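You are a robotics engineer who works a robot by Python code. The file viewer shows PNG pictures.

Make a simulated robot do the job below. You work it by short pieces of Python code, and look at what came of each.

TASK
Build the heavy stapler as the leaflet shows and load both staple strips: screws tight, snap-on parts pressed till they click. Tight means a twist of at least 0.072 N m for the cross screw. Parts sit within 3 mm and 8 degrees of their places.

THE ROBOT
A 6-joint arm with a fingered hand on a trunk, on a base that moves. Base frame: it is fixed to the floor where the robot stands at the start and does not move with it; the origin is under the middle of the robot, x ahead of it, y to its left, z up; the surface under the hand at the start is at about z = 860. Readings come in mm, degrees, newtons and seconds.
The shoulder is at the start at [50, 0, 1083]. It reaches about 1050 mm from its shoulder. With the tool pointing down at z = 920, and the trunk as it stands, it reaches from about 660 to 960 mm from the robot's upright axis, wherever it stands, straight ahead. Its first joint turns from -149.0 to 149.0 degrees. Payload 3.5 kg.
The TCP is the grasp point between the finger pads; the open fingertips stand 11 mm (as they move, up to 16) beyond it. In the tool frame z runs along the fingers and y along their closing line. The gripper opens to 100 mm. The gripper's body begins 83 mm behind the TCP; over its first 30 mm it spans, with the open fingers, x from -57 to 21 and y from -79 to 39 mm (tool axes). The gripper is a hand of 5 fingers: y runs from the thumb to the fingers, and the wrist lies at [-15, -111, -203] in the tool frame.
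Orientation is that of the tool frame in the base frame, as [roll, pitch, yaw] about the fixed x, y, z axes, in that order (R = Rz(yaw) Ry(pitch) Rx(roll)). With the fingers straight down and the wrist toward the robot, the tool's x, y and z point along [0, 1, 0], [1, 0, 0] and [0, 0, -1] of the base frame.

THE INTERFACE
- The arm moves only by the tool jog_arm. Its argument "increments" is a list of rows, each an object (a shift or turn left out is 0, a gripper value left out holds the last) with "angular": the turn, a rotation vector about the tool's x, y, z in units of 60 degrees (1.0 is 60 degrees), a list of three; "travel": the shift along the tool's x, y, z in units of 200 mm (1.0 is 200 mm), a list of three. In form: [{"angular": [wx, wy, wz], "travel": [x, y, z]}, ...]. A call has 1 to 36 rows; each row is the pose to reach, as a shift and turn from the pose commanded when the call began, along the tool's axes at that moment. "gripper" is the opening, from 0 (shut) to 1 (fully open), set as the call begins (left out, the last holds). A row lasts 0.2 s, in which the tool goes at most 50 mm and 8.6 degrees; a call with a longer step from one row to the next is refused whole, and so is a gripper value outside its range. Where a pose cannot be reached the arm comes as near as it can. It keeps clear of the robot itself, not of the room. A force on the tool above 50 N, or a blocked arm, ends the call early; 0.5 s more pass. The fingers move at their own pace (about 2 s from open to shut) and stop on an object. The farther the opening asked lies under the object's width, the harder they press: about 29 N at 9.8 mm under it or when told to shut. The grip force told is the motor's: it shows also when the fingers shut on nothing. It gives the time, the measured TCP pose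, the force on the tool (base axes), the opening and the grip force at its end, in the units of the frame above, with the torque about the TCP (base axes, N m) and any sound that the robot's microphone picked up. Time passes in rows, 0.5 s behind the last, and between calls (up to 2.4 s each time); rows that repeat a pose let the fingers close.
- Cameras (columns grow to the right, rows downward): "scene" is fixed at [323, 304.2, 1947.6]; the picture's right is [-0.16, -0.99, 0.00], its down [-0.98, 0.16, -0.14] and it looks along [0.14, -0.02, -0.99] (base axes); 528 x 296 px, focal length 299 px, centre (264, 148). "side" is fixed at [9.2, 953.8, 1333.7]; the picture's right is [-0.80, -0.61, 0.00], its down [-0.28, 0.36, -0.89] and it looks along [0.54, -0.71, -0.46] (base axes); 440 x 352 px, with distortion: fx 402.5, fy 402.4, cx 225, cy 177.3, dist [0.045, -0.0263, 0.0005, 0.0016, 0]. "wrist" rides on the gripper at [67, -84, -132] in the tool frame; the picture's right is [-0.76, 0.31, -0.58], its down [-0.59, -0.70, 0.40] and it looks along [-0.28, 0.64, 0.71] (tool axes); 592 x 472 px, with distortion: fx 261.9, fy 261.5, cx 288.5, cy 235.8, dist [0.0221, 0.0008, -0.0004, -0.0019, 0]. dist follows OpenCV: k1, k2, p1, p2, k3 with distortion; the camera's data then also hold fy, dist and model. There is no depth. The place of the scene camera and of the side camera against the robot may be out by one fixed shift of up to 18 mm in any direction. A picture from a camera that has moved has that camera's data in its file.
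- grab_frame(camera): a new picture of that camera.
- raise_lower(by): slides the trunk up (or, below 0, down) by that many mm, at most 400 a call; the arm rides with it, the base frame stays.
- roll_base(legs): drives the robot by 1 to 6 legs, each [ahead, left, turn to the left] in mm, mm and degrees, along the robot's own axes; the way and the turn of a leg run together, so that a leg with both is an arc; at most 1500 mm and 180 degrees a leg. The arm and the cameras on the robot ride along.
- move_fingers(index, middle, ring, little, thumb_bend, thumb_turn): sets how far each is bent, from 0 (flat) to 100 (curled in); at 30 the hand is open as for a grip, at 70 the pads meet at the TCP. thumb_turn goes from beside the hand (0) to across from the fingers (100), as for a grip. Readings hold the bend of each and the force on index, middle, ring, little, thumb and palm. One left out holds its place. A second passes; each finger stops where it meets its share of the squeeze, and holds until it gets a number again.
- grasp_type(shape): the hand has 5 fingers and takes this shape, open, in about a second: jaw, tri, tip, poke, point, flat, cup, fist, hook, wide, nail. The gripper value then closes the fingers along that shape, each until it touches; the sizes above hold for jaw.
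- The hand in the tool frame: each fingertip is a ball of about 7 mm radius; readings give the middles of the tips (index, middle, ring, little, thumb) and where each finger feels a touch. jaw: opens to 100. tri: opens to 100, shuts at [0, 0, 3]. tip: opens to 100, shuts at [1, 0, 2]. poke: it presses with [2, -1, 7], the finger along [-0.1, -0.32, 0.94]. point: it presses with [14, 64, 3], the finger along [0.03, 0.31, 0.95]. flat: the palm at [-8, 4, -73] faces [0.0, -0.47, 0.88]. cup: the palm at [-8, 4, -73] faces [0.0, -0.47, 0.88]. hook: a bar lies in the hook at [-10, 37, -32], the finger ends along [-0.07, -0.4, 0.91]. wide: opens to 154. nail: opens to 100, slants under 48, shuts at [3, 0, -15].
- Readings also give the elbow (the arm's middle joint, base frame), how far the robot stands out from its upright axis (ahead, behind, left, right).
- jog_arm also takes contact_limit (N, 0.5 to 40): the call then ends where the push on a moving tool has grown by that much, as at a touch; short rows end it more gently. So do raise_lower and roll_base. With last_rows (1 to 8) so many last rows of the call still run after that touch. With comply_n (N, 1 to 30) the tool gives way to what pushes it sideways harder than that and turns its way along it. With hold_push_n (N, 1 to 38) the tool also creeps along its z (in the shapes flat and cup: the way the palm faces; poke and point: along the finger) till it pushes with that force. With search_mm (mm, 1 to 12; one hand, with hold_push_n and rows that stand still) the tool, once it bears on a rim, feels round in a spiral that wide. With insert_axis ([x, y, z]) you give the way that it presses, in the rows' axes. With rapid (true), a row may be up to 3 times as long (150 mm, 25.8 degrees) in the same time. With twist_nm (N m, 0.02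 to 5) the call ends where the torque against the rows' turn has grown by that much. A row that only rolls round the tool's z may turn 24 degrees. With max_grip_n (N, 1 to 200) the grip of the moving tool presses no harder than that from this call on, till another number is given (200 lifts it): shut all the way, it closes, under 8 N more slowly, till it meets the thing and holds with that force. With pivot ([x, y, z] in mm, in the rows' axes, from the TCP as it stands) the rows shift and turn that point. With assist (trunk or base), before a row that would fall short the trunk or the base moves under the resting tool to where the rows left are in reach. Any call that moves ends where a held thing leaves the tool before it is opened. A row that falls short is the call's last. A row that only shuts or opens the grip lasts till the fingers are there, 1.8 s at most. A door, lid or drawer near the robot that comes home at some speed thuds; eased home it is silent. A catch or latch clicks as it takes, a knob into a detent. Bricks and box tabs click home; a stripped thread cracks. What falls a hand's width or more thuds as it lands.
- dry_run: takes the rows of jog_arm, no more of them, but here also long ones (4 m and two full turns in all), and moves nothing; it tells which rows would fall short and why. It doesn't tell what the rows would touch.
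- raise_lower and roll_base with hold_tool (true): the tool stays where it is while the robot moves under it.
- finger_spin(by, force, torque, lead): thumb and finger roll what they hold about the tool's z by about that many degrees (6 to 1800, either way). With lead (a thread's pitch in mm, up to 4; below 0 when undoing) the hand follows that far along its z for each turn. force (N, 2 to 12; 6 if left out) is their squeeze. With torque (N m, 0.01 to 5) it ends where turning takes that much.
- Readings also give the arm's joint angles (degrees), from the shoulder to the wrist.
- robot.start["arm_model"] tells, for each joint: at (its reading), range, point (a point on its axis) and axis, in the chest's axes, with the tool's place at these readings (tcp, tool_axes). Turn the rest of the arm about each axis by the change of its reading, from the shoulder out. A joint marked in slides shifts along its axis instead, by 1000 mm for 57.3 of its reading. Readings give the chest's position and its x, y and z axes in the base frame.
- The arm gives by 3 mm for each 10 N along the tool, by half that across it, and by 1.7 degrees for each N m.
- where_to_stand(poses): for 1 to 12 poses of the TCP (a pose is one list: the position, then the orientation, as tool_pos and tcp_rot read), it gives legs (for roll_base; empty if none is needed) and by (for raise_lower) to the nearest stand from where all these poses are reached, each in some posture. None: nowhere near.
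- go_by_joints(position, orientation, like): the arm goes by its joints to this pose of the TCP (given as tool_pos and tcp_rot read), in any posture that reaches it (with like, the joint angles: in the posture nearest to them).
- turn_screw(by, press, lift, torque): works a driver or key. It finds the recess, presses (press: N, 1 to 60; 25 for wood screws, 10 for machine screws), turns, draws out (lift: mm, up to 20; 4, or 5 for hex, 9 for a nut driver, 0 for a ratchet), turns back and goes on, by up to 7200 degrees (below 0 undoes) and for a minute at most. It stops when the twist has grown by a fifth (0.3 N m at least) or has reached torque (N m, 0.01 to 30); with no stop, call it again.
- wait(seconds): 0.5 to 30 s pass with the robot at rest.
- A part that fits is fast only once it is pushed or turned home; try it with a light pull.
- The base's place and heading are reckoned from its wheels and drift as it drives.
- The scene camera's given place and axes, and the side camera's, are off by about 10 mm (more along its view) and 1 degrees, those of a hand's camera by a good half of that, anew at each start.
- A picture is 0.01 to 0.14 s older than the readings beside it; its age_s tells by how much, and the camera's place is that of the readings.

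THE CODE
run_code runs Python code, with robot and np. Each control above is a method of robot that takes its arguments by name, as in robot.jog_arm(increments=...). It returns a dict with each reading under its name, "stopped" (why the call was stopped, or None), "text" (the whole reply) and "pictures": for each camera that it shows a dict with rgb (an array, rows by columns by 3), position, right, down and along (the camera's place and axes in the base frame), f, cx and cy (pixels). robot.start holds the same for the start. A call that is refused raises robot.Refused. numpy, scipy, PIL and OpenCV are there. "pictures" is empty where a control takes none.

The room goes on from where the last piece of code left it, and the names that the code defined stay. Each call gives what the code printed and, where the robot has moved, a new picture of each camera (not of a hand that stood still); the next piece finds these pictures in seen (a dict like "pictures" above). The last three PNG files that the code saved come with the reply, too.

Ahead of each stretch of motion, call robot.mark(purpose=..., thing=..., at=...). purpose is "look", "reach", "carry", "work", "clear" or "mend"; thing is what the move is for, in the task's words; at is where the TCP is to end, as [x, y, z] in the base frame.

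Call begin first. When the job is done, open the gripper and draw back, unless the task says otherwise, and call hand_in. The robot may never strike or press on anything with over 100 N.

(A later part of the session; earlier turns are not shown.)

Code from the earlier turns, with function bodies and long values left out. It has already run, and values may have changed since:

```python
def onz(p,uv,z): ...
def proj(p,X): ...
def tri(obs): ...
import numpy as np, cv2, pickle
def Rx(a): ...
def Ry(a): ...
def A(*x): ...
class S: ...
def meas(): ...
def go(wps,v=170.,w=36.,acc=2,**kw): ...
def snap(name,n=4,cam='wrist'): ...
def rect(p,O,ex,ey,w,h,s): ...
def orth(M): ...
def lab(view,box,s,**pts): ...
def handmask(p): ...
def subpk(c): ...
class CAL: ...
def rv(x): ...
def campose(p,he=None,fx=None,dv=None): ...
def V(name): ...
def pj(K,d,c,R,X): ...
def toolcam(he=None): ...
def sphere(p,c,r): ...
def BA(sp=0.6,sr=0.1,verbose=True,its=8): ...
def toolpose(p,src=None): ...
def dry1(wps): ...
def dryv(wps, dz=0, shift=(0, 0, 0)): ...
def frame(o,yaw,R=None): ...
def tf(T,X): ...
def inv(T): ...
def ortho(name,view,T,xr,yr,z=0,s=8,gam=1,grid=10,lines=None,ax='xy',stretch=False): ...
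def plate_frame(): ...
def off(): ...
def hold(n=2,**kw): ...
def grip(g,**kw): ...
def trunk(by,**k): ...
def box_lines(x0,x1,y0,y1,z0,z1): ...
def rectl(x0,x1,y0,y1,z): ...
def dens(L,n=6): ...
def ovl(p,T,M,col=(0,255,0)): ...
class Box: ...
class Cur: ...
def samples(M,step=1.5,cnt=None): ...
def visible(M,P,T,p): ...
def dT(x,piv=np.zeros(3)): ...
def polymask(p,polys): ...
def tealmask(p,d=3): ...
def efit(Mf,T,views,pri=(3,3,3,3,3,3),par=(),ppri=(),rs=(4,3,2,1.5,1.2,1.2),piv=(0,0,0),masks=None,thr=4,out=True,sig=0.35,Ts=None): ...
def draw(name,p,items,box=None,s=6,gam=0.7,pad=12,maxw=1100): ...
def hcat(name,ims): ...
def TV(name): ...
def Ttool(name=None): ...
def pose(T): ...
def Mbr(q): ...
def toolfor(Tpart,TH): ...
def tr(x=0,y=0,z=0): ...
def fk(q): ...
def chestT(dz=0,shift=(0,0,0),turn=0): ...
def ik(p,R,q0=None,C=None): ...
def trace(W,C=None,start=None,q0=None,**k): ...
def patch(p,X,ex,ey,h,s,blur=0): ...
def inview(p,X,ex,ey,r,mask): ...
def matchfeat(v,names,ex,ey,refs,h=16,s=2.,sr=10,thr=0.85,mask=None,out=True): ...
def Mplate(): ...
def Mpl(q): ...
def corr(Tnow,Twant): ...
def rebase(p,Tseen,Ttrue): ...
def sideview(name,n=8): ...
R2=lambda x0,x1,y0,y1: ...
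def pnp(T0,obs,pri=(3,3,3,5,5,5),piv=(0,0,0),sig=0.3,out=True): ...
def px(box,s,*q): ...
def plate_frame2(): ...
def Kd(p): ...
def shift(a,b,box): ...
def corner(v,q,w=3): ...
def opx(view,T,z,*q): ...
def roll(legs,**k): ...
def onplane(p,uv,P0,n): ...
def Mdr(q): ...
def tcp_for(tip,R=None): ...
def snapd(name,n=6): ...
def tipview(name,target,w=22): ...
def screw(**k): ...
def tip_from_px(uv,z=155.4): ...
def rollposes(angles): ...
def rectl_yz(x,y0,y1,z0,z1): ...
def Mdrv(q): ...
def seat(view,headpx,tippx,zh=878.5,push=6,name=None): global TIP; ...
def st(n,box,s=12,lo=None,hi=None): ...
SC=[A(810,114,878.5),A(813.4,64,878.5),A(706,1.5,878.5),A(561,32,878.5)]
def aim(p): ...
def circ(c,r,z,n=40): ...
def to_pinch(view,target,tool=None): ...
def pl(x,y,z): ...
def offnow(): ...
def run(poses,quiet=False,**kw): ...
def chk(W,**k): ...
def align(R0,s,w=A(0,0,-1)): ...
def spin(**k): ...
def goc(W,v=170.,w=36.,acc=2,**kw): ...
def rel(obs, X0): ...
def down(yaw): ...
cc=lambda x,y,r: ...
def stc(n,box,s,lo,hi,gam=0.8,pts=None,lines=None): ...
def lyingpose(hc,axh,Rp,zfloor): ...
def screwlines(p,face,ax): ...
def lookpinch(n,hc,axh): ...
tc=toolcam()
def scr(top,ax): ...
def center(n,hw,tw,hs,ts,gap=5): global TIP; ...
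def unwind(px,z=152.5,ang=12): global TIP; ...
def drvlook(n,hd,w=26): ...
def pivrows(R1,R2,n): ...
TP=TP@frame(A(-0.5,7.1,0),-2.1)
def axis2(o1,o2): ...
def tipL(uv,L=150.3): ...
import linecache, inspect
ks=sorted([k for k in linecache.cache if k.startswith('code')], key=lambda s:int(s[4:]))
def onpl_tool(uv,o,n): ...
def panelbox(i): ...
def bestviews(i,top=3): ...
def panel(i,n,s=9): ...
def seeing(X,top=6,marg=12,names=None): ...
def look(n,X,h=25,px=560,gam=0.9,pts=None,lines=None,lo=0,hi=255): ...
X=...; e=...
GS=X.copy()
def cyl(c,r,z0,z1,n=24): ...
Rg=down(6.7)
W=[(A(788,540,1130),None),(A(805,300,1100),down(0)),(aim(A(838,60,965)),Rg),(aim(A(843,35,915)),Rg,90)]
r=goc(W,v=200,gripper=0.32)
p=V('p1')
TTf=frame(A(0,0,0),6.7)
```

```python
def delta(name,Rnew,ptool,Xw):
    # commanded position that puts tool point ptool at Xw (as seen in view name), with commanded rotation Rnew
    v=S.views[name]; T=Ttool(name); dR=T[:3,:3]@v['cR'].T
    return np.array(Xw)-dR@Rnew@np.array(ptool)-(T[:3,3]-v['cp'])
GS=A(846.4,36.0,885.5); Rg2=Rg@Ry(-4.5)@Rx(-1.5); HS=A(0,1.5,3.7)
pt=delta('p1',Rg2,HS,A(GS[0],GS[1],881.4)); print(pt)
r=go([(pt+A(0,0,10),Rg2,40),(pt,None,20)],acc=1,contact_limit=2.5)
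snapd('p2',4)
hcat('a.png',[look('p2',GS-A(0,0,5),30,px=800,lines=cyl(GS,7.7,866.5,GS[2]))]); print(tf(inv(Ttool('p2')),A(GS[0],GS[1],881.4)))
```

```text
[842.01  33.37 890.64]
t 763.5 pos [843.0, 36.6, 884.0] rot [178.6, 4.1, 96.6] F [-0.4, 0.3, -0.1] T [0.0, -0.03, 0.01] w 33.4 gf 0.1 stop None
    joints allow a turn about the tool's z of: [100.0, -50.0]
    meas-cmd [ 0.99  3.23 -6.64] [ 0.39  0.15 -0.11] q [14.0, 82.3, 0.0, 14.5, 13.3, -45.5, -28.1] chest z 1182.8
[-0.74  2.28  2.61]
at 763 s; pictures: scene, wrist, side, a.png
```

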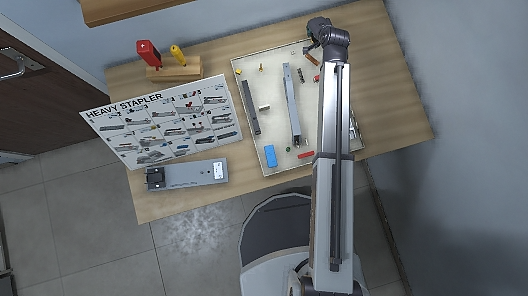

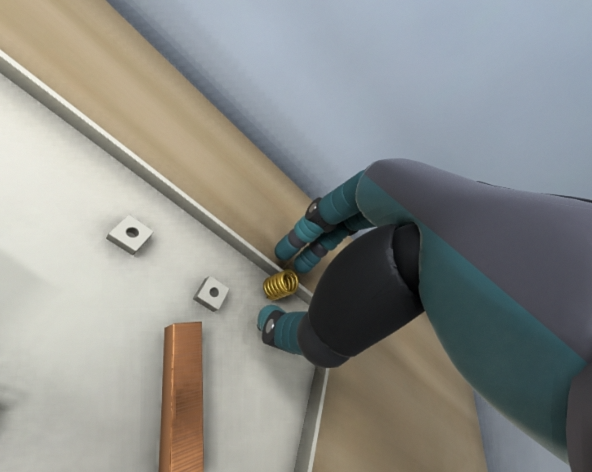

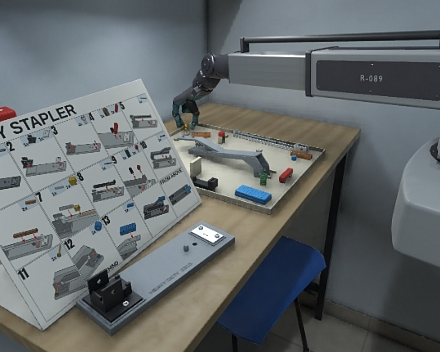

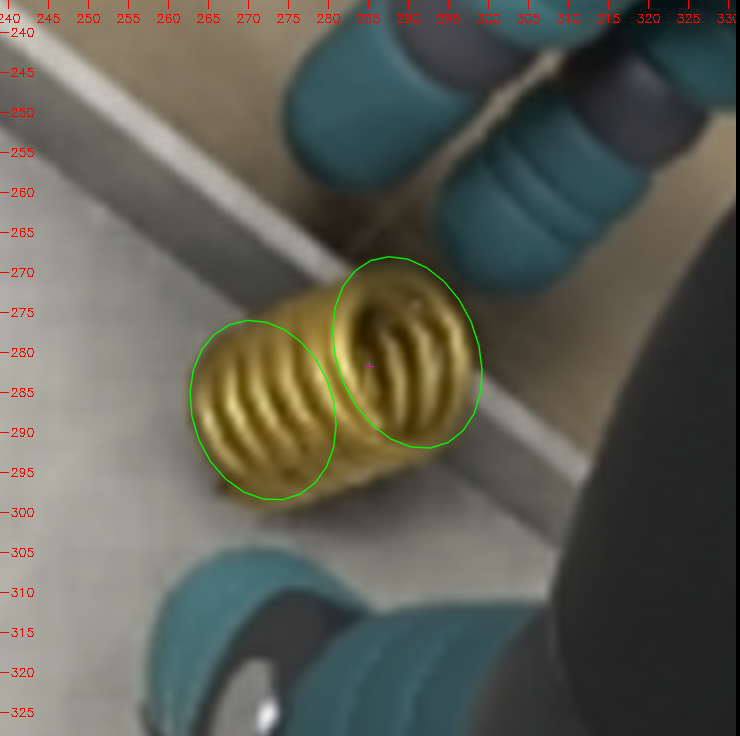

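```python
r=run([(S.cp+A(0,0,0.4),S.cR)]*8,gripper=0,max_grip_n=6); print(r['fingertips'],r['finger forces'])
snapd('p3',4)
hcat('a.png',[look('p3',GS-A(0,0,5),30,px=800,lines=cyl(GS,7.7,866.5,GS[2]))])
```

```text
t 766.7 pos [844.9, 37.7, 886.5] rot [178.5, 4.1, 96.5] F [0.8, 1.1, 3.2] T [-0.02, -0.05, 0.01] w 12.5 gf 5.9 stop None
    mean force: [0.64, 0.49, 2.19] | touch: [[6.1, 10.5, 5.2], [-5.9, 9.6, 7.2], -, -, [-0.1, -4.7, 2.8]] | joints allow a turn about the tool's z of: [100.0, -50.0]
    meas-cmd [ 2.89  4.33 -4.54] [ 0.4   0.05 -0.2 ] q [13.9, 82.4, 0.0, 14.5, 13.3, -45.5, -28.0] chest z 1182.8
[[7.5, 14.4, 4.1], [-8.3, 12.2, 4.8], [-22.7, -20.1, -53.9], [-31.9, -16.7, -62.6], [-0.4, -9.6, 1.6]] [1.8, 4.7, 0.0, 0.1, 3.8, 0.0]
at 767 s; pictures: scene, wrist, side, a.png
```

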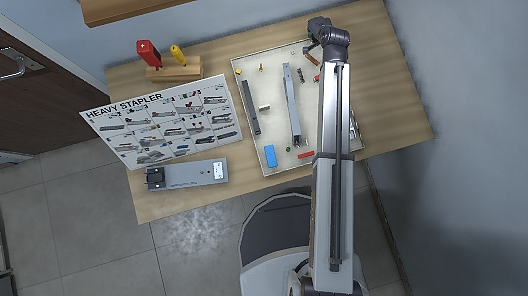

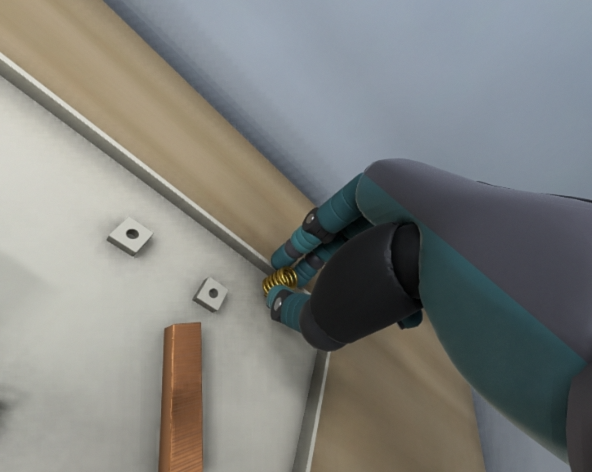

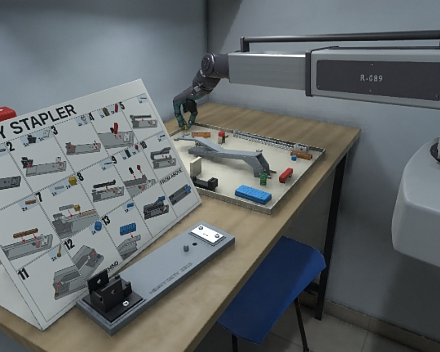

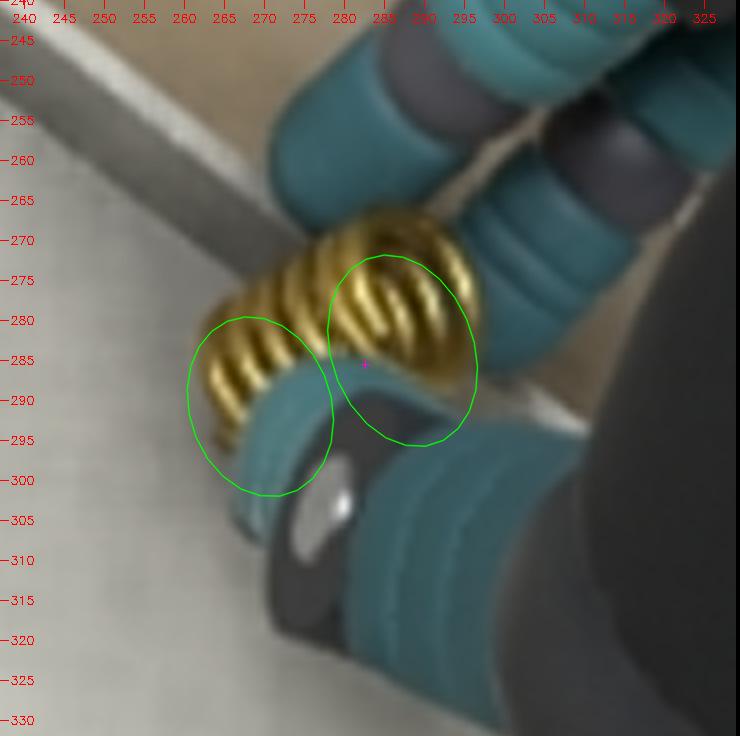

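```python
robot.mark(purpose='carry',thing='gold spring',at=[405,517,893])
r=go([(S.cp+A(-1,0,12),None,30),(S.cp+A(-10,8,55),None,80)],acc=1); print(r['fingertips'],r['finger forces'])
snapd('p4',6)
hcat('a.png',[stc('p4',(250,245,315,315),12,0,255,gam=0.9),stc('p3',(250,245,315,315),12,0,255,gam=0.9)])
```

```text
t 768.4 pos [833.5, 43.6, 938.6] rot [178.6, 4.1, 96.6] F [0.6, -0.2, 0.0] T [0.0, -0.03, -0.03] w 12.1 gf 6.1 stop None
    touch: [[4.0, 8.5, 3.4], [-4.5, 7.9, 3.4], -, -, [-0.7, -5.2, 3.3]] | joints allow a turn about the tool's z of: [110.0, -60.0]
    meas-cmd [ 1.49  2.23 -7.44] [ 0.39  0.15 -0.11] q [13.5, 86.5, 0.0, 13.6, 12.1, -49.5, -26.2] chest z 1182.8
[[8.6, 13.4, 2.7], [-8.3, 12.2, 4.8], [-23.1, -19.7, -54.9], [-31.9, -16.7, -62.6], [-0.6, -9.8, 1.4]] [1.6, 3.1, 0.0, 0.0, 4.2, 0.0]
at 768 s; pictures: scene, wrist, side, a.png
```

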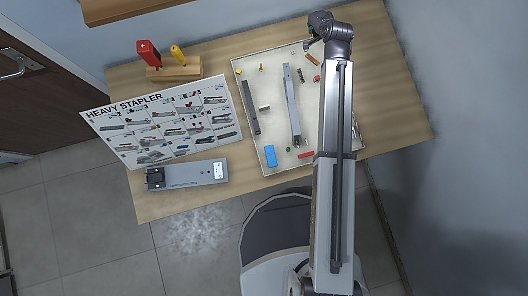

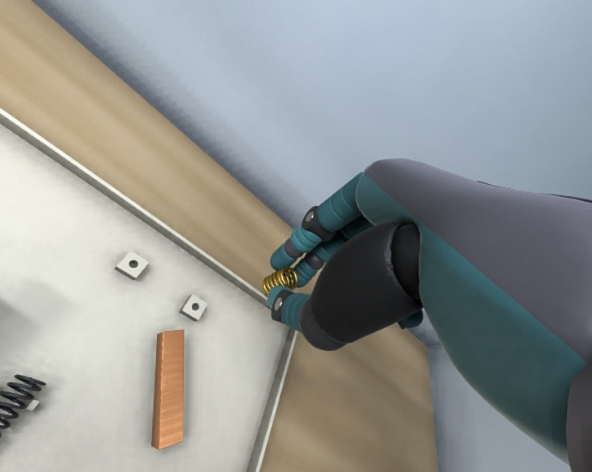

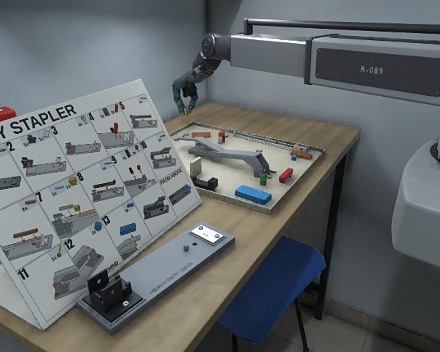

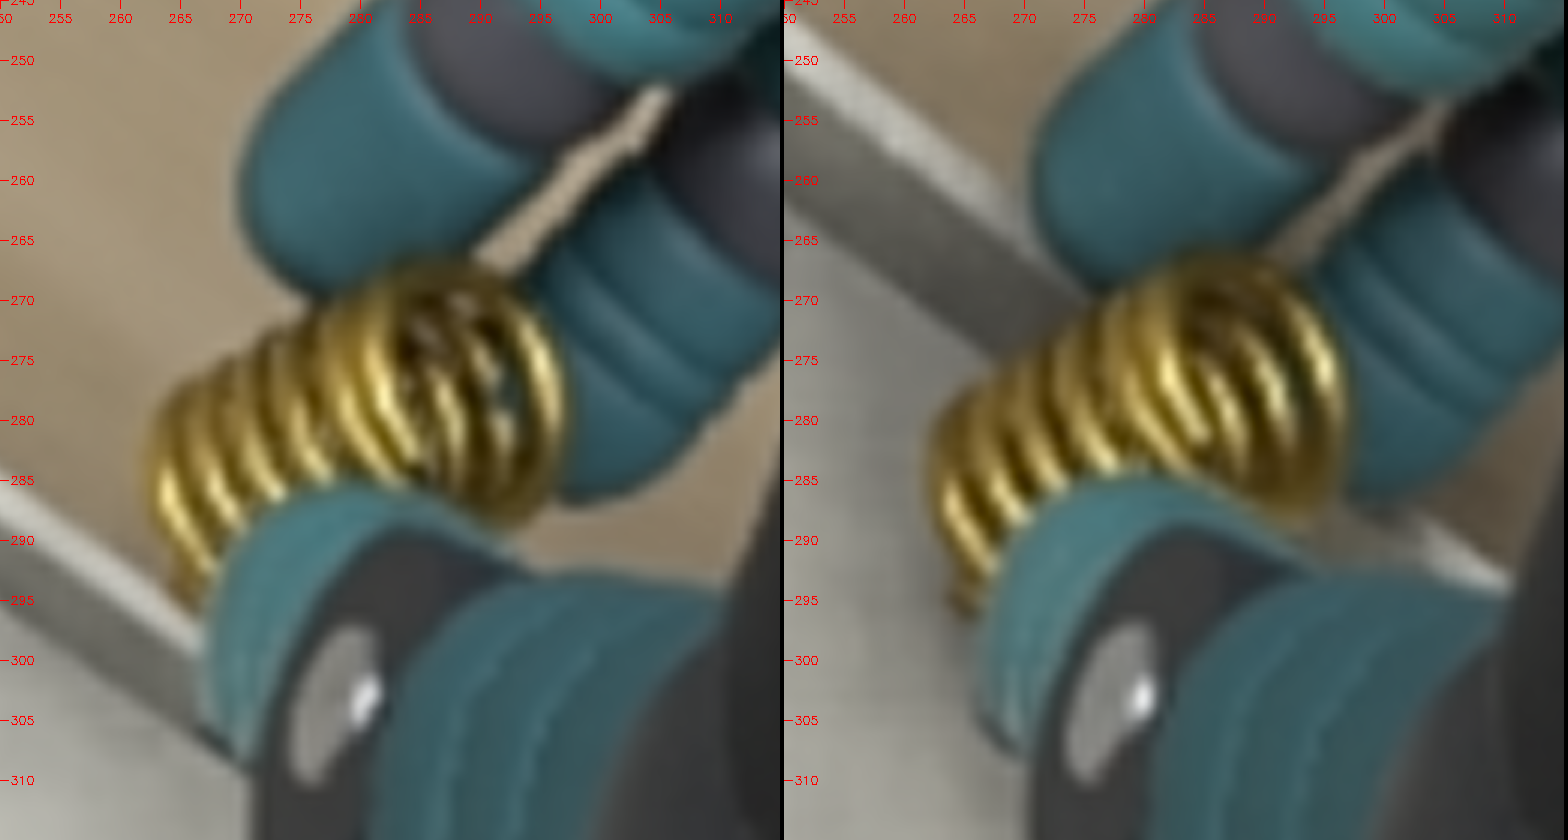

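```python
TPo=TP.copy(); TP=TP@frame(A(3.0,19.6,0),-5.1); ex,ey=TP[:3,0],TP[:3,1]; print(pl(159,0,0),pl(181.7,0,0),tf(inv(TPo),pl(181.7,0,0)),np.degrees(np.arctan2(ex[1],ex[0])))
r=goc([(A(790,120,975),None),(A(655,285,975),None)],v=200)
r=roll([[-203,0,0]])
SB=A(0.8,1.2,19); Rg3=down(0)@Ry(-4.5)@Rx(-1.5)
W=[(A(420,400,955),Rg3),(aim(pl(160,-4,32))-Rg3@SB,Rg3,110)]
r=goc(W,v=190); print(r['fingertips'],r['finger forces'])
snapd('p5',8); q=snap('p5s',8,'side'); q['fixed']='side'
hcat('a.png',[stc('p5',(225,245,315,325),10,0,255,gam=1,pts=[proj(V('p5'),pl(159,0,10)),proj(V('p5'),pl(181.7,0,0))]),look('p5s',pl(159,0,20),40,px=700)])
```

```text
[407.32 515.25 876.37] [406.58 492.57 876.37] [183.98   3.45   0.  ] -91.88792025174293
t 771.4 pos [656.5, 289.7, 970.6] rot [178.6, 4.1, 96.6] F [-0.4, 0.3, -0.1] T [0.03, -0.02, 0.01] w 11.3 gf 6.2 stop None
    touch: [[5.9, 9.1, 3.2], [-5.4, 7.1, 2.9], -, -, [-0.4, -5.4, 3.3]] | joints allow a turn about the tool's z of: [120.0, -130.0]
    meas-cmd [ 1.5  4.7 -4.4] [ 0.39  0.15 -0.11] q [-8.4, 88.6, 0.0, 2.6, -5.7, -50.4, 2.6] chest z 1182.7
t 773.0 pos [453.8, 287.7, 968.6] rot [178.6, 4.2, 96.6] F [0.0, -0.3, -0.8] T [0.0, 0.02, 0.0] w 11.3 gf 5.7 stop None
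    touch: [[5.0, 9.4, 3.0], [-5.4, 6.4, 2.8], -, -, [-0.6, -4.4, 3.0]]
[-231.4, 196.5, 0.0] [-232.4, 198.1, 1183.9] [1.0, 0.0005, -0.0001] [ 0.29  0.13 -0.06]
t 775.6 pos [398.9, 516.4, 929.3] rot [178.7, 4.1, 90.0] F [-0.3, -0.1, 0.3] T [-0.02, 0.0, 0.0] w 11.2 gf 5.8 stop None
    touch: [[4.8, 9.2, 2.8], [-5.1, 6.6, 2.8], -, -, [0.0, -5.0, 3.0]] | joints allow a turn about the tool's z of: [100.0, -160.0]
    meas-cmd [ 2.    3.52 -1.04] [ 0.4   0.2  -0.01] q [-34.1, 84.6, 0.0, 4.9, -28.1, -56.3, 42.6] chest z 1183.8
[[8.6, 13.4, 2.7], [-9.5, 10.6, 3.2], [-23.1, -19.7, -54.9], [-31.9, -16.7, -62.6], [1.1, -10.7, 3.1]] [1.5, 3.4, 0.0, 0.1, 3.9, 0.0]
at 776 s; pictures: scene, wrist, side, a.png
```

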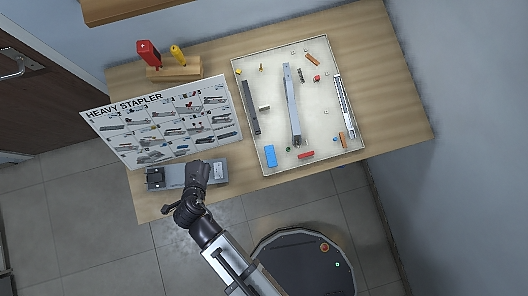

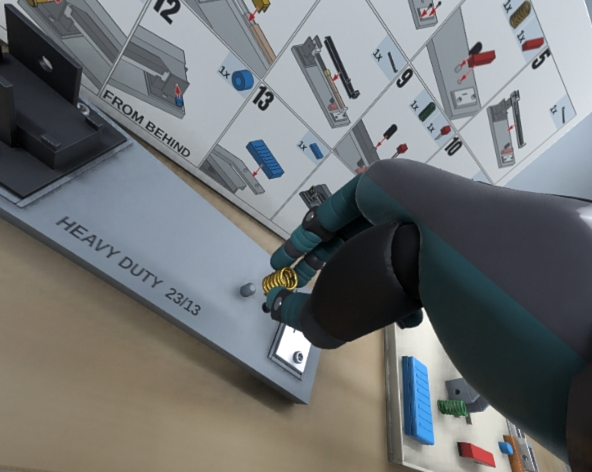

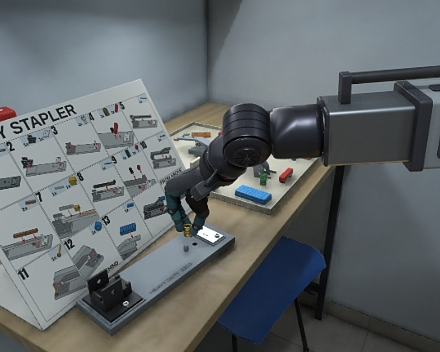

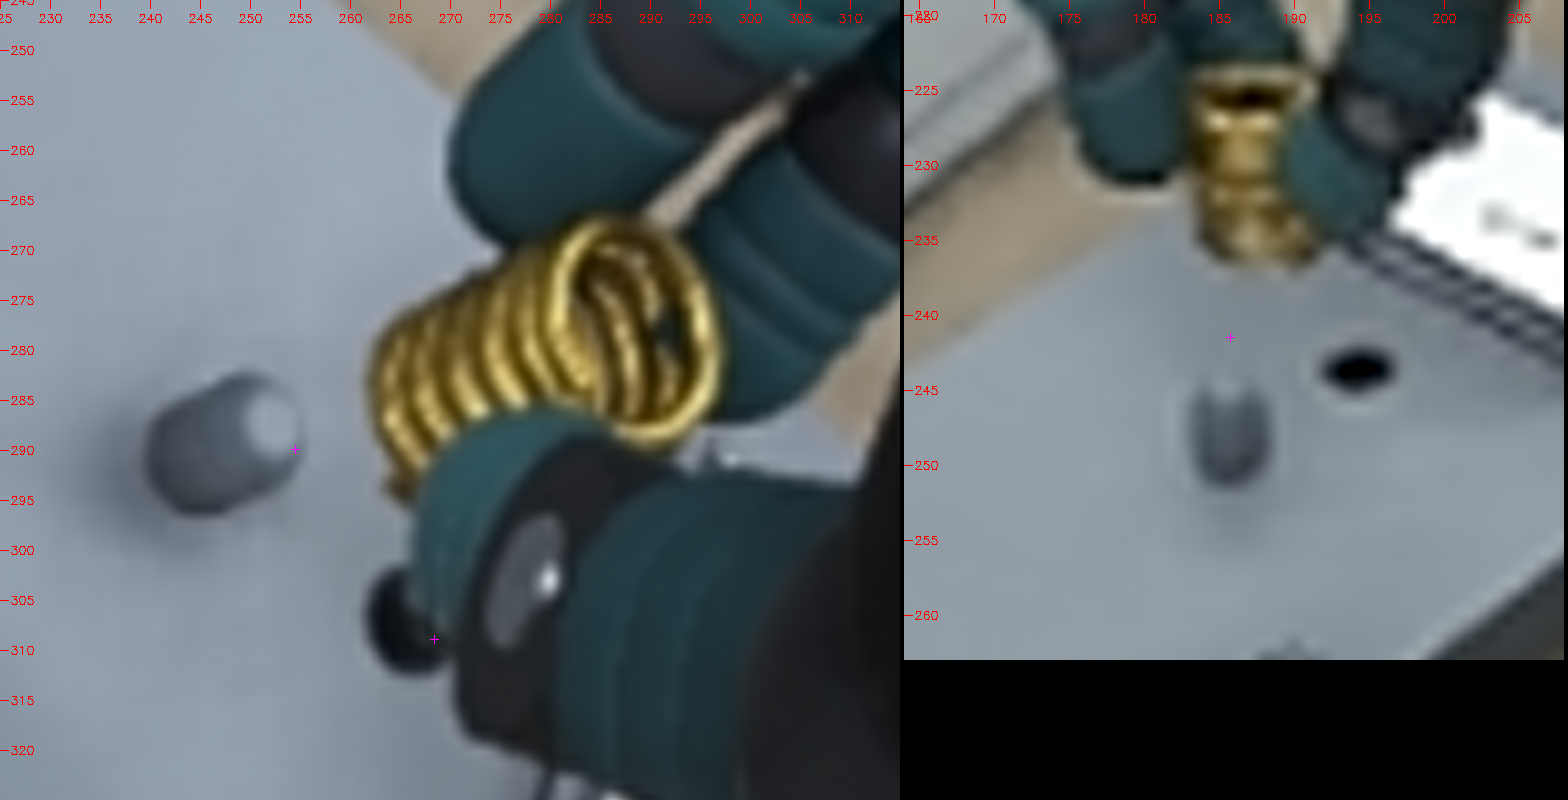

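```python
p=V('p5'); ps=V('p5s'); Tt=Ttool('p5')
pb=onz(p,(245.3,290.3),876.4); print('peg base',pb,tf(inv(TP),pb))
for h in (10,12,14): print(h,onz(p,(252.3,287.6),876.4+h))
print('SH',tf(inv(TP),onz(p,(266.5,306.8),876.4)))
for z in (-2,-1,0): print('top',onz(tc,(288.2,278),z))
for z in (17,18,19): print('bot',onz(tc,(270.5,286.3),z))
X0=A(pb[0],pb[1],876.4)
for nm,w_,s_ in (('pegtop',(252.3,287.6),(185.3,244.3)),('top',(288.2,278),(186.8,224.8)),('bot',(270.5,286.3),(187.7,234.2))):
    X,e=rel([(p,(245.3,290.3),w_),(ps,(185.9,250.2),s_)],X0); print(nm,X,X-X0,tf(inv(Tt),X),e)
```

```text
peg base [408.09 517.79 876.4 ] [156.44   0.68   0.03]
10 [407.82 517.68 886.4 ]
12 [406.66 518.53 888.4 ]
14 [405.51 519.39 890.4 ]
SH [179.3    0.47   0.03]
top [ 0.91  2.29 -2.  ]
top [ 0.42  2.97 -1.  ]
top [-0.07  3.66  0.  ]
bot [ 1.79  1.45 17.  ]
bot [ 1.37  2.04 18.  ]
bot [ 0.95  2.63 19.  ]
pegtop [405.04 520.68 892.58] [-3.05  2.88 16.18] [ 6.79  4.26 36.41] [array([ 0.1, -1.2]), array([0.4, 0.1])]
top [398.08 521.82 938.1 ] [-10.01   4.03  61.7 ] [ 4.68 -1.66 -9.23] [array([ 0.2, -1.6]), array([0.5, 0.2])]
bot [399.61 519.45 916.45] [-8.48  1.65 40.05] [ 3.86 -0.63 12.57] [array([ 0. , -0.8]), array([0.3, 0.1])]
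at 776 s; pictures: none, as the robot has not moved
```

```python
SB=A(1.37,2.04,18); PG=A(408.0,517.75,876.4)
Rg4=S.cR@Ry(1.0)@Rx(-0.8)
pt=delta('p5',Rg4,SB,PG+A(0,0,13.5))
r=go([(pt+A(0,0,6),Rg4,40),(pt,None,25)],acc=1)
snapd('p6',8); q=snap('p6s',8,'side'); q['fixed']='side'
Tt=Ttool('p6'); print(tf(Tt,SB)-PG)
hcat('a.png',[stc('p6',(245,255,305,315),13,0,255,gam=1,lines=[proj(V('p6'),c) for c in cyl(PG,4.7,876.4,886)]),look('p6s',pl(157,0,20),30,px=700)])
```

```text
t 777.0 pos [404.1, 515.3, 907.9] rot [178.0, 3.3, 90.0] F [0.3, 0.2, 0.2] T [0.01, -0.01, -0.03] w 11.2 gf 6.1 stop None
    touch: [[5.3, 9.1, 3.1], [-5.3, 7.3, 3.3], -, -, [-0.2, -5.4, 3.3]] | joints allow a turn about the tool's z of: [110.0, -170.0]
    meas-cmd [ 1.85  1.57 -1.02] [ 0.2   0.3  -0.04] q [-33.7, 82.4, 0.0, 5.1, -28.7, -53.3, 44.1] chest z 1183.8
[-0.13 -2.17 13.73]
at 777 s; pictures: scene, wrist, side, a.png
```

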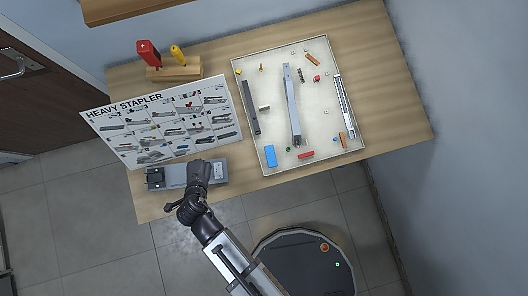

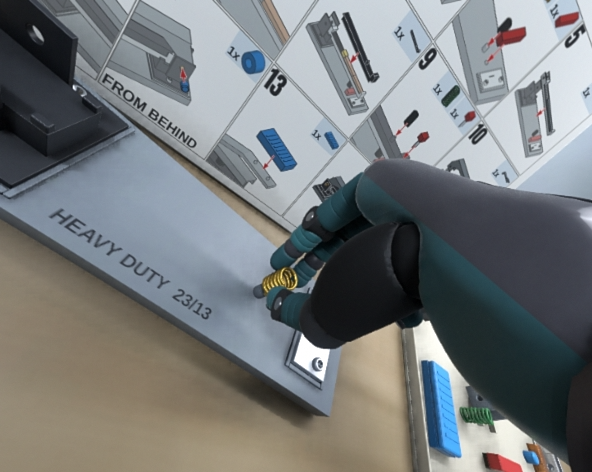

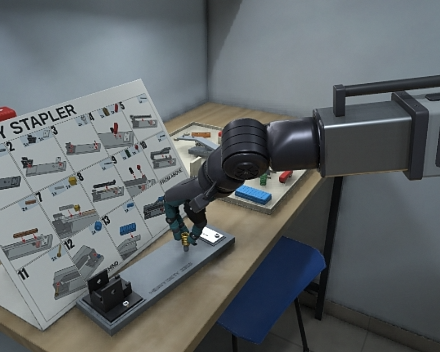

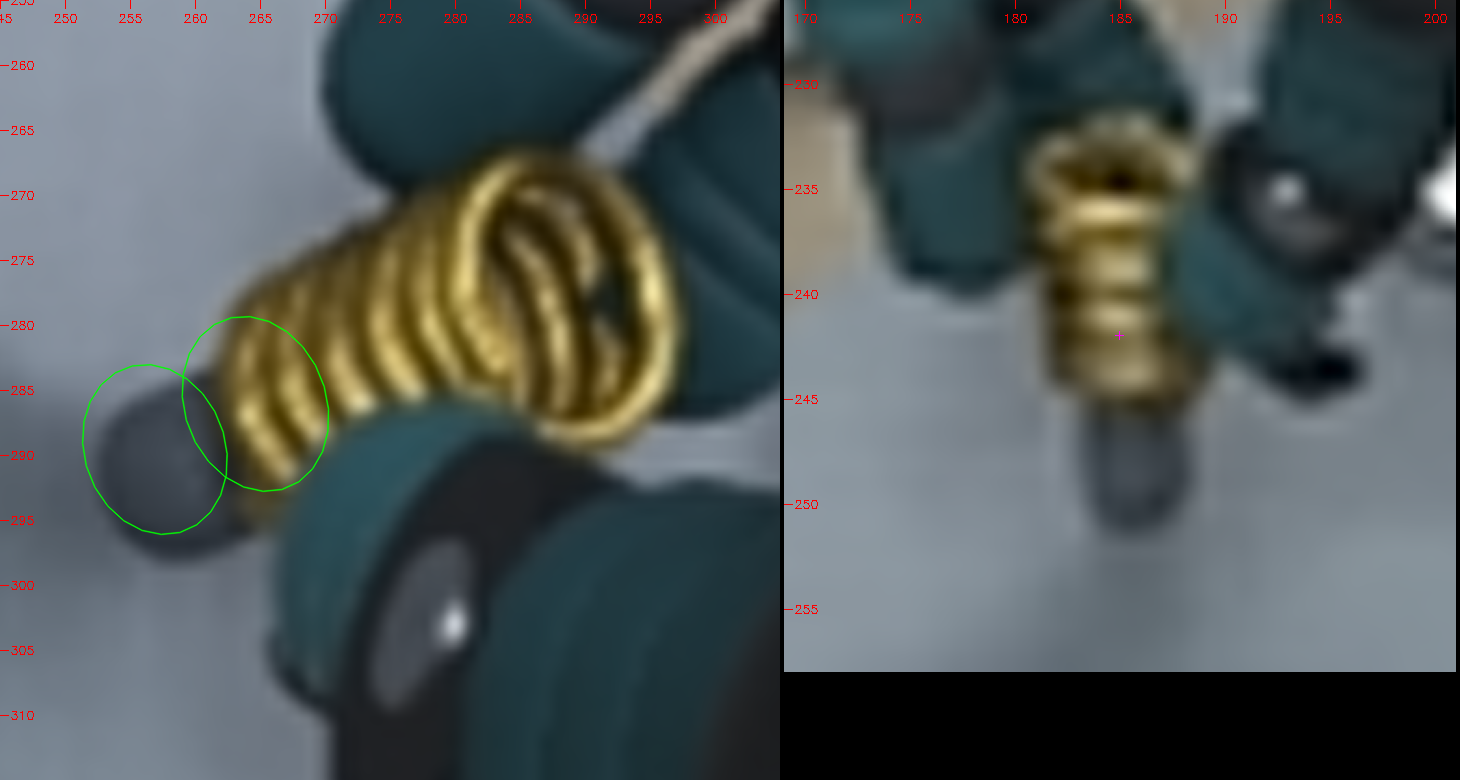

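```python
pb=onz(V('p6'),(258.2,291.6),876.4); d=pb-tf(Tt,SB); print(pb,d)
robot.mark(purpose='carry',thing='gold spring',at=[404,515,894])
pt=S.cp+A(d[0],d[1],0)
r=run([(pt,S.cR)]+[(pt+A(0,0,-k),S.cR) for k in np.arange(1.5,17,1.5)],contact_limit=1.8); print(r['fingertips'],r['finger forces'])
snapd('p7',6); q=snap('p7s',8,'side'); q['fixed']='side'
Tt=Ttool('p7'); print(tf(Tt,SB)-pb)
hcat('a.png',[stc('p7',(245,255,305,315),13,0,255,gam=1),look('p7s',pl(157,0,20),30,px=700)])
```

```text
[407.2 516.2 876.4] [ -0.67   0.62 -13.73]
t 780.0 pos [404.4, 515.7, 895.1] rot [178.0, 3.3, 90.0] F [-1.2, 0.6, 1.2] T [0.01, 0.0, 0.01] w 7.0 gf 6.2 stop stopped in row 12: the force on the tool changed by as much as was asked; the commanded pose now lies on the row's line, as far along as the tool got
    touch: [[4.5, 9.9, 3.0], [-6.6, 5.9, 2.8], -, -, [0.2, -4.8, 2.8]] | joints allow a turn about the tool's z of: [110.0, -170.0] | stopped in row 12: the force on the tool changed by as much as was asked; the commanded pose now lies on the row's line, as far along as the tool got
    meas-cmd [ 3.5  2.  -3. ] [ 0.2   0.3  -0.04] q [-33.8, 81.1, 0.0, 5.2, -29.2, -52.2, 45.0] chest z 1183.8
[[8.0, 12.0, 2.6], [-9.3, 10.2, 2.7], [-23.1, -19.7, -54.9], [-31.9, -16.7, -62.6], [1.1, -10.7, 3.1]] [1.9, 3.8, 0.0, 0.0, 4.8, 0.1]
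[0.65 0.28 0.72]
at 780 s; pictures: scene, wrist, side, a.png
```

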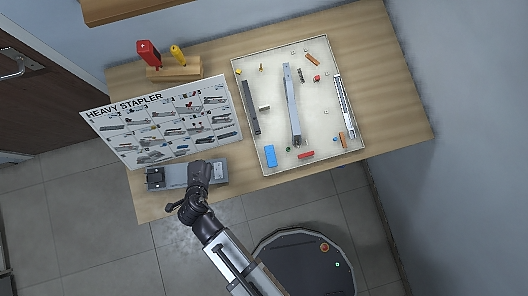

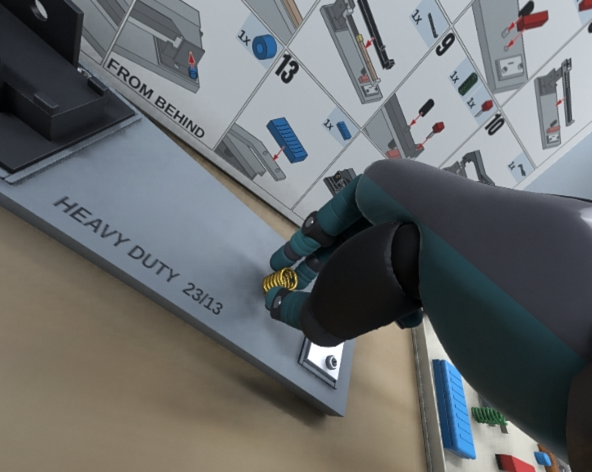

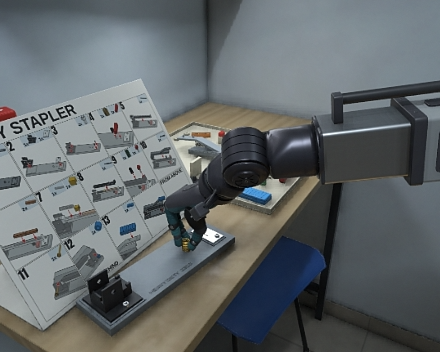

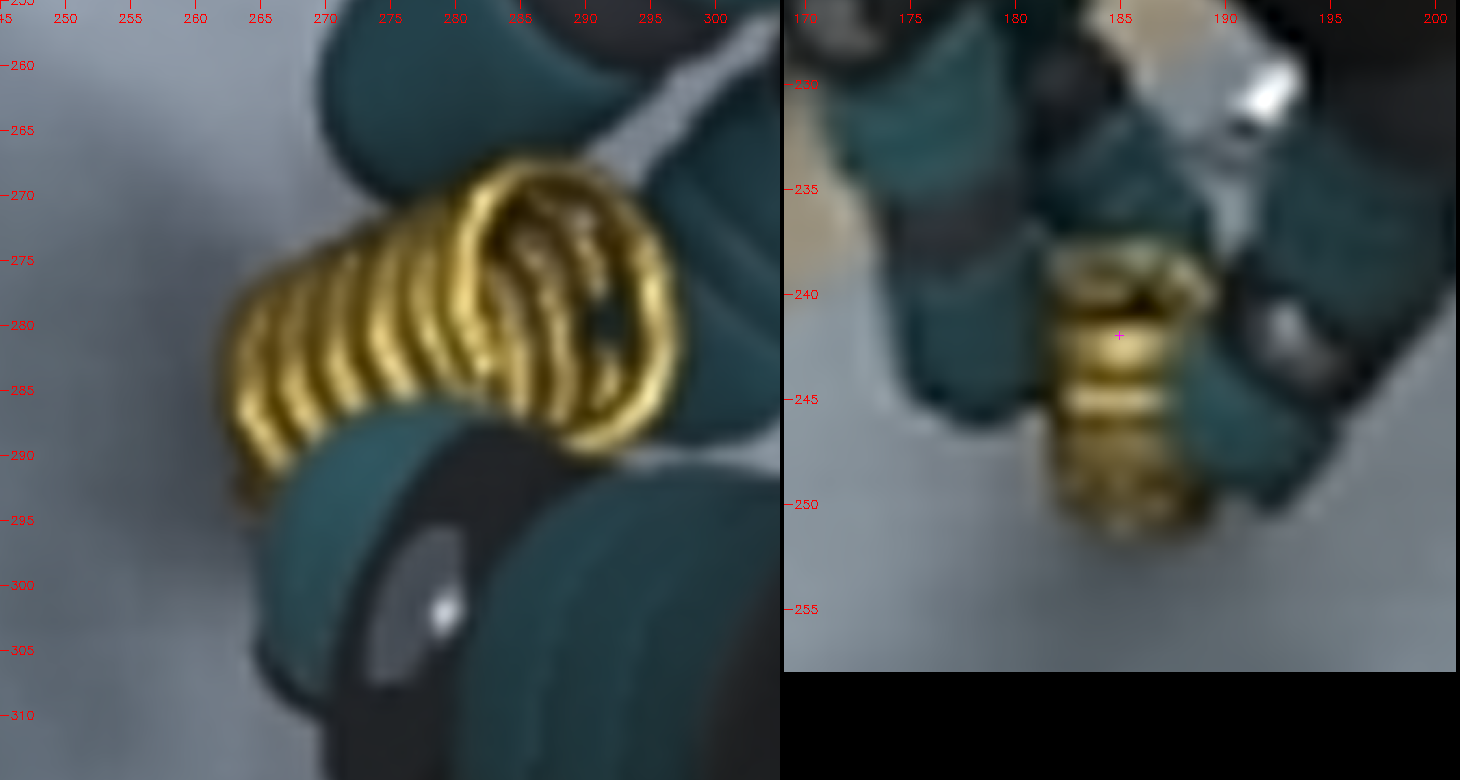

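```python
robot.mark(purpose='clear',thing='gold spring',at=[404,505,935])
r=run([(S.cp,S.cR)]*2,gripper=0.27); print(r['fingertips'],r['finger forces'])
r=go([(S.cp+A(0,0,22),None,70),(S.cp+A(0,-25,50),down(2),120)],acc=1)
snapd('p8',6)
hcat('a.png',[look('p8',pl(165,0,5),40,px=700),look('p8',A(413,136,880),60,px=700)])
```

```text
t 781.8 pos [404.5, 515.7, 894.8] rot [178.0, 3.3, 90.0] F [-0.7, 0.0, 0.1] T [0.0, 0.0, 0.01] w 27.3 gf 0.0 stop None
    mean force: [0.01, -0.27, 0.21] | joints allow a turn about the tool's z of: [110.0, -170.0]
    meas-cmd [ 3.6  2.  -3.3] [ 0.2   0.3  -0.04] q [-33.8, 81.1, 0.0, 5.2, -29.3, -52.2, 45.0] chest z 1183.8
[[8.4, 20.5, 4.2], [-9.1, 20.4, 4.1], [-22.8, -16.7, -40.9], [-32.9, -15.7, -48.4], [-0.2, -21.0, 3.1]] [0.1, 0.0, 0.0, 0.0, 0.0, 0.0]
t 783.2 pos [404.7, 491.4, 944.5] rot [179.9, -0.4, 91.9] F [-0.6, -0.1, 0.3] T [-0.02, 0.02, 0.03] w 27.3 gf 0.1 stop None
    joints allow a turn about the tool's z of: [110.0, -160.0]
    meas-cmd [ 3.8  2.7 -3.6] [ 0.4  -0.09 -0.1 ] q [-29.8, 86.3, 0.0, 4.0, -20.0, -54.2, 35.2] chest z 1183.8
at 783 s; pictures: scene, wrist, side, a.png
```

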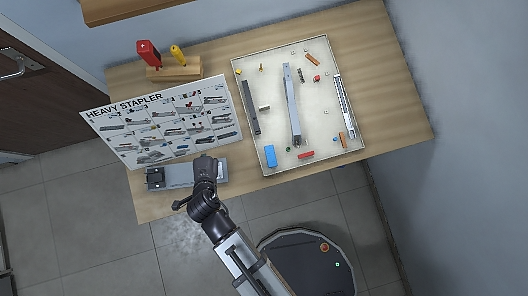

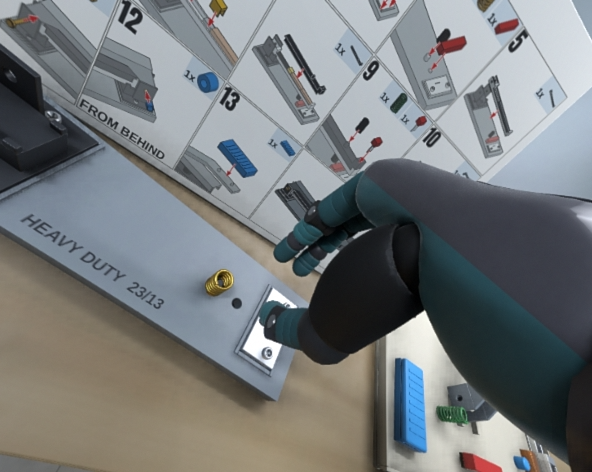

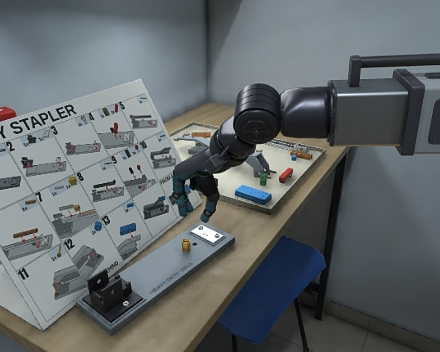

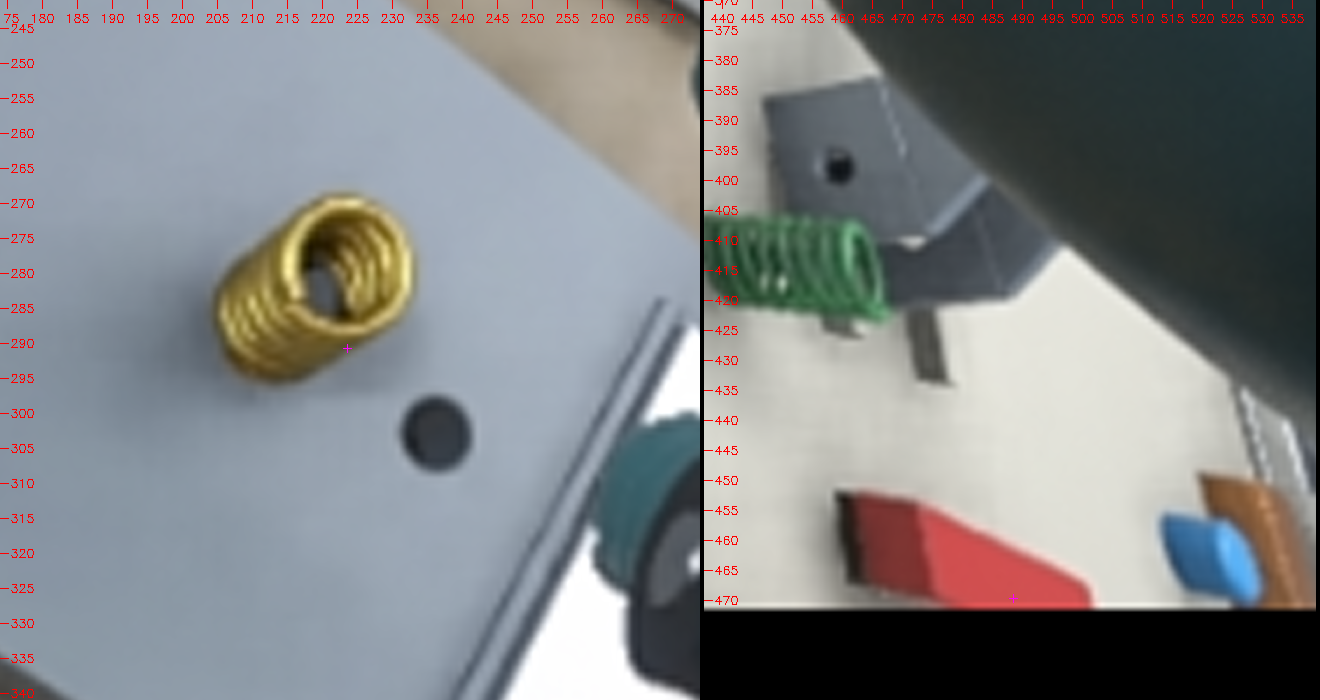

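```python
robot.mark(purpose='reach',thing='red paper stop bar',at=[414,120,884])
OFF=A(3.3,2,-2); Rg=down(6.7)
W=[(A(425,330,960),down(5)),(A(422,200,958),Rg),(aim(A(414,121,922)),Rg,110)]
trace(W,q0=np.array(S.last['joint angles']))
r=goc(W,v=190); print(r['fingertips'])
snapd('p9',8); q=snap('p9s',8,'side'); q['fixed']='side'
hcat('a.png',[look('p9',A(413,136,880),55,px=1000)])
```

```text
n 15 min [-29.   83.4   0.    0.9 -19.5 -54.3 -25.7] max [ 12.6  87.5   0.    3.6  15.3 -49.   33.7] end [ 12.6  83.4   0.    1.   15.3 -49.  -25.7] bad []
t 786.3 pos [412.1, 121.9, 918.4] rot [-179.9, -0.4, 96.7] F [0.2, -0.6, -1.0] T [0.0, -0.01, 0.0] w 27.3 gf 0.0 stop None
    joints allow a turn about the tool's z of: [150.0, -120.0]
    meas-cmd [ 2.6  3.1 -5.6] [0.39 0.15 0.  ] q [12.2, 83.0, 0.0, 1.2, 15.2, -48.7, -25.2] chest z 1182.1
[[8.4, 20.5, 4.2], [-8.4, 20.2, 3.7], [-22.8, -16.7, -40.9], [-32.9, -15.7, -48.4], [-0.2, -21.0, 3.1]]
at 786 s; pictures: scene, wrist, side, a.png
```

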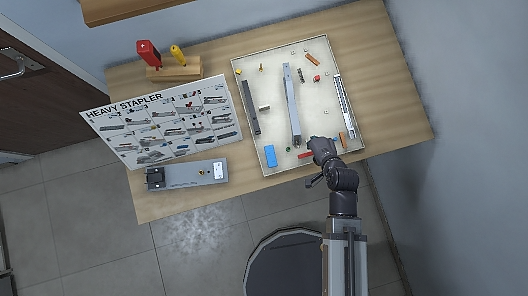

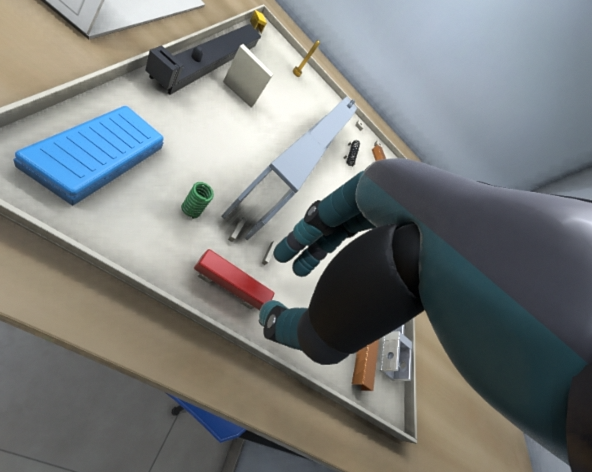

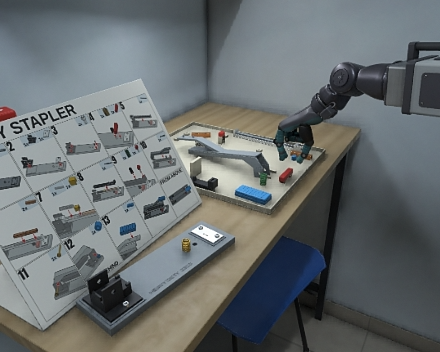

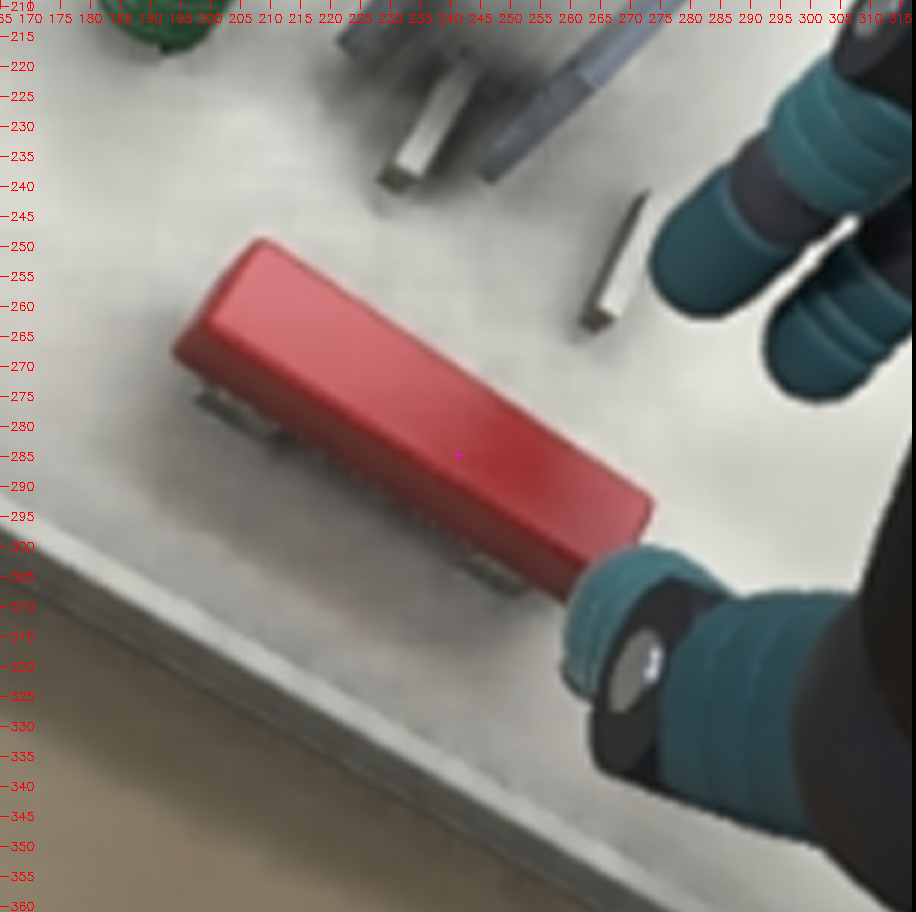

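```python
p=V('p9')
for nm,a,b in (('top far-left',(208.5,248.3),(472.8,453.8)),('top near-left',(199.3,262.3),(475,469.5)),('bot near-left',(193.5,267.7),(464,467.5))):
    print(nm,tri([(p,a),(V('p8'),b)]))
for z in (879,881,883):
    c=onz(p,[(208.5,248.3),(274.5,292.3),(199.3,262.3),(263,303.5)],z); print(z,tf(inv(TTf),c).round(1).tolist())
print('stand foot',tf(inv(TTf),onz(p,[(197.5,276),(209,282.5),(241,302.7),(250,308.5)],865.4)).round(1).tolist())
for z in (869,871,873): print(z,tf(inv(TTf),onz(p,(193.5,267.7),z)))
hcat('a.png',[look('p9s',A(416,136,876),45,px=700),look('h9',A(416,136,876),45,px=700)])
```

```text
top far-left (array([416.51, 170.65, 882.92]), [array([-0.4,  0.4]), array([ 0.1, -0.3])])
top near-left (array([403.82, 168.95, 882.55]), [array([-0.9,  0.9]), array([ 0.3, -0.8])])
bot near-left (array([403.45, 169.09, 871.41]), [array([-1.,  1.]), array([ 0.3, -0.9])])
879 [[436.2, 120.5, 879.0], [436.7, 60.0, 879.0], [423.4, 120.2, 879.0], [423.6, 65.3, 879.0]]
881 [[435.1, 120.7, 881.0], [435.6, 60.9, 881.0], [422.4, 120.4, 881.0], [422.6, 66.1, 881.0]]
883 [[433.9, 120.8, 883.0], [434.5, 61.8, 883.0], [421.4, 120.6, 883.0], [421.6, 66.9, 883.0]]
stand foot [[420.5, 114.6, 865.4], [421.0, 105.2, 865.4], [421.1, 76.5, 865.4], [421.0, 68.0, 865.4]]
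869 [422.53 120.52 869.  ]
871 [421.61 120.68 871.  ]
873 [420.69 120.84 873.  ]
at 786 s; pictures: a.png
```

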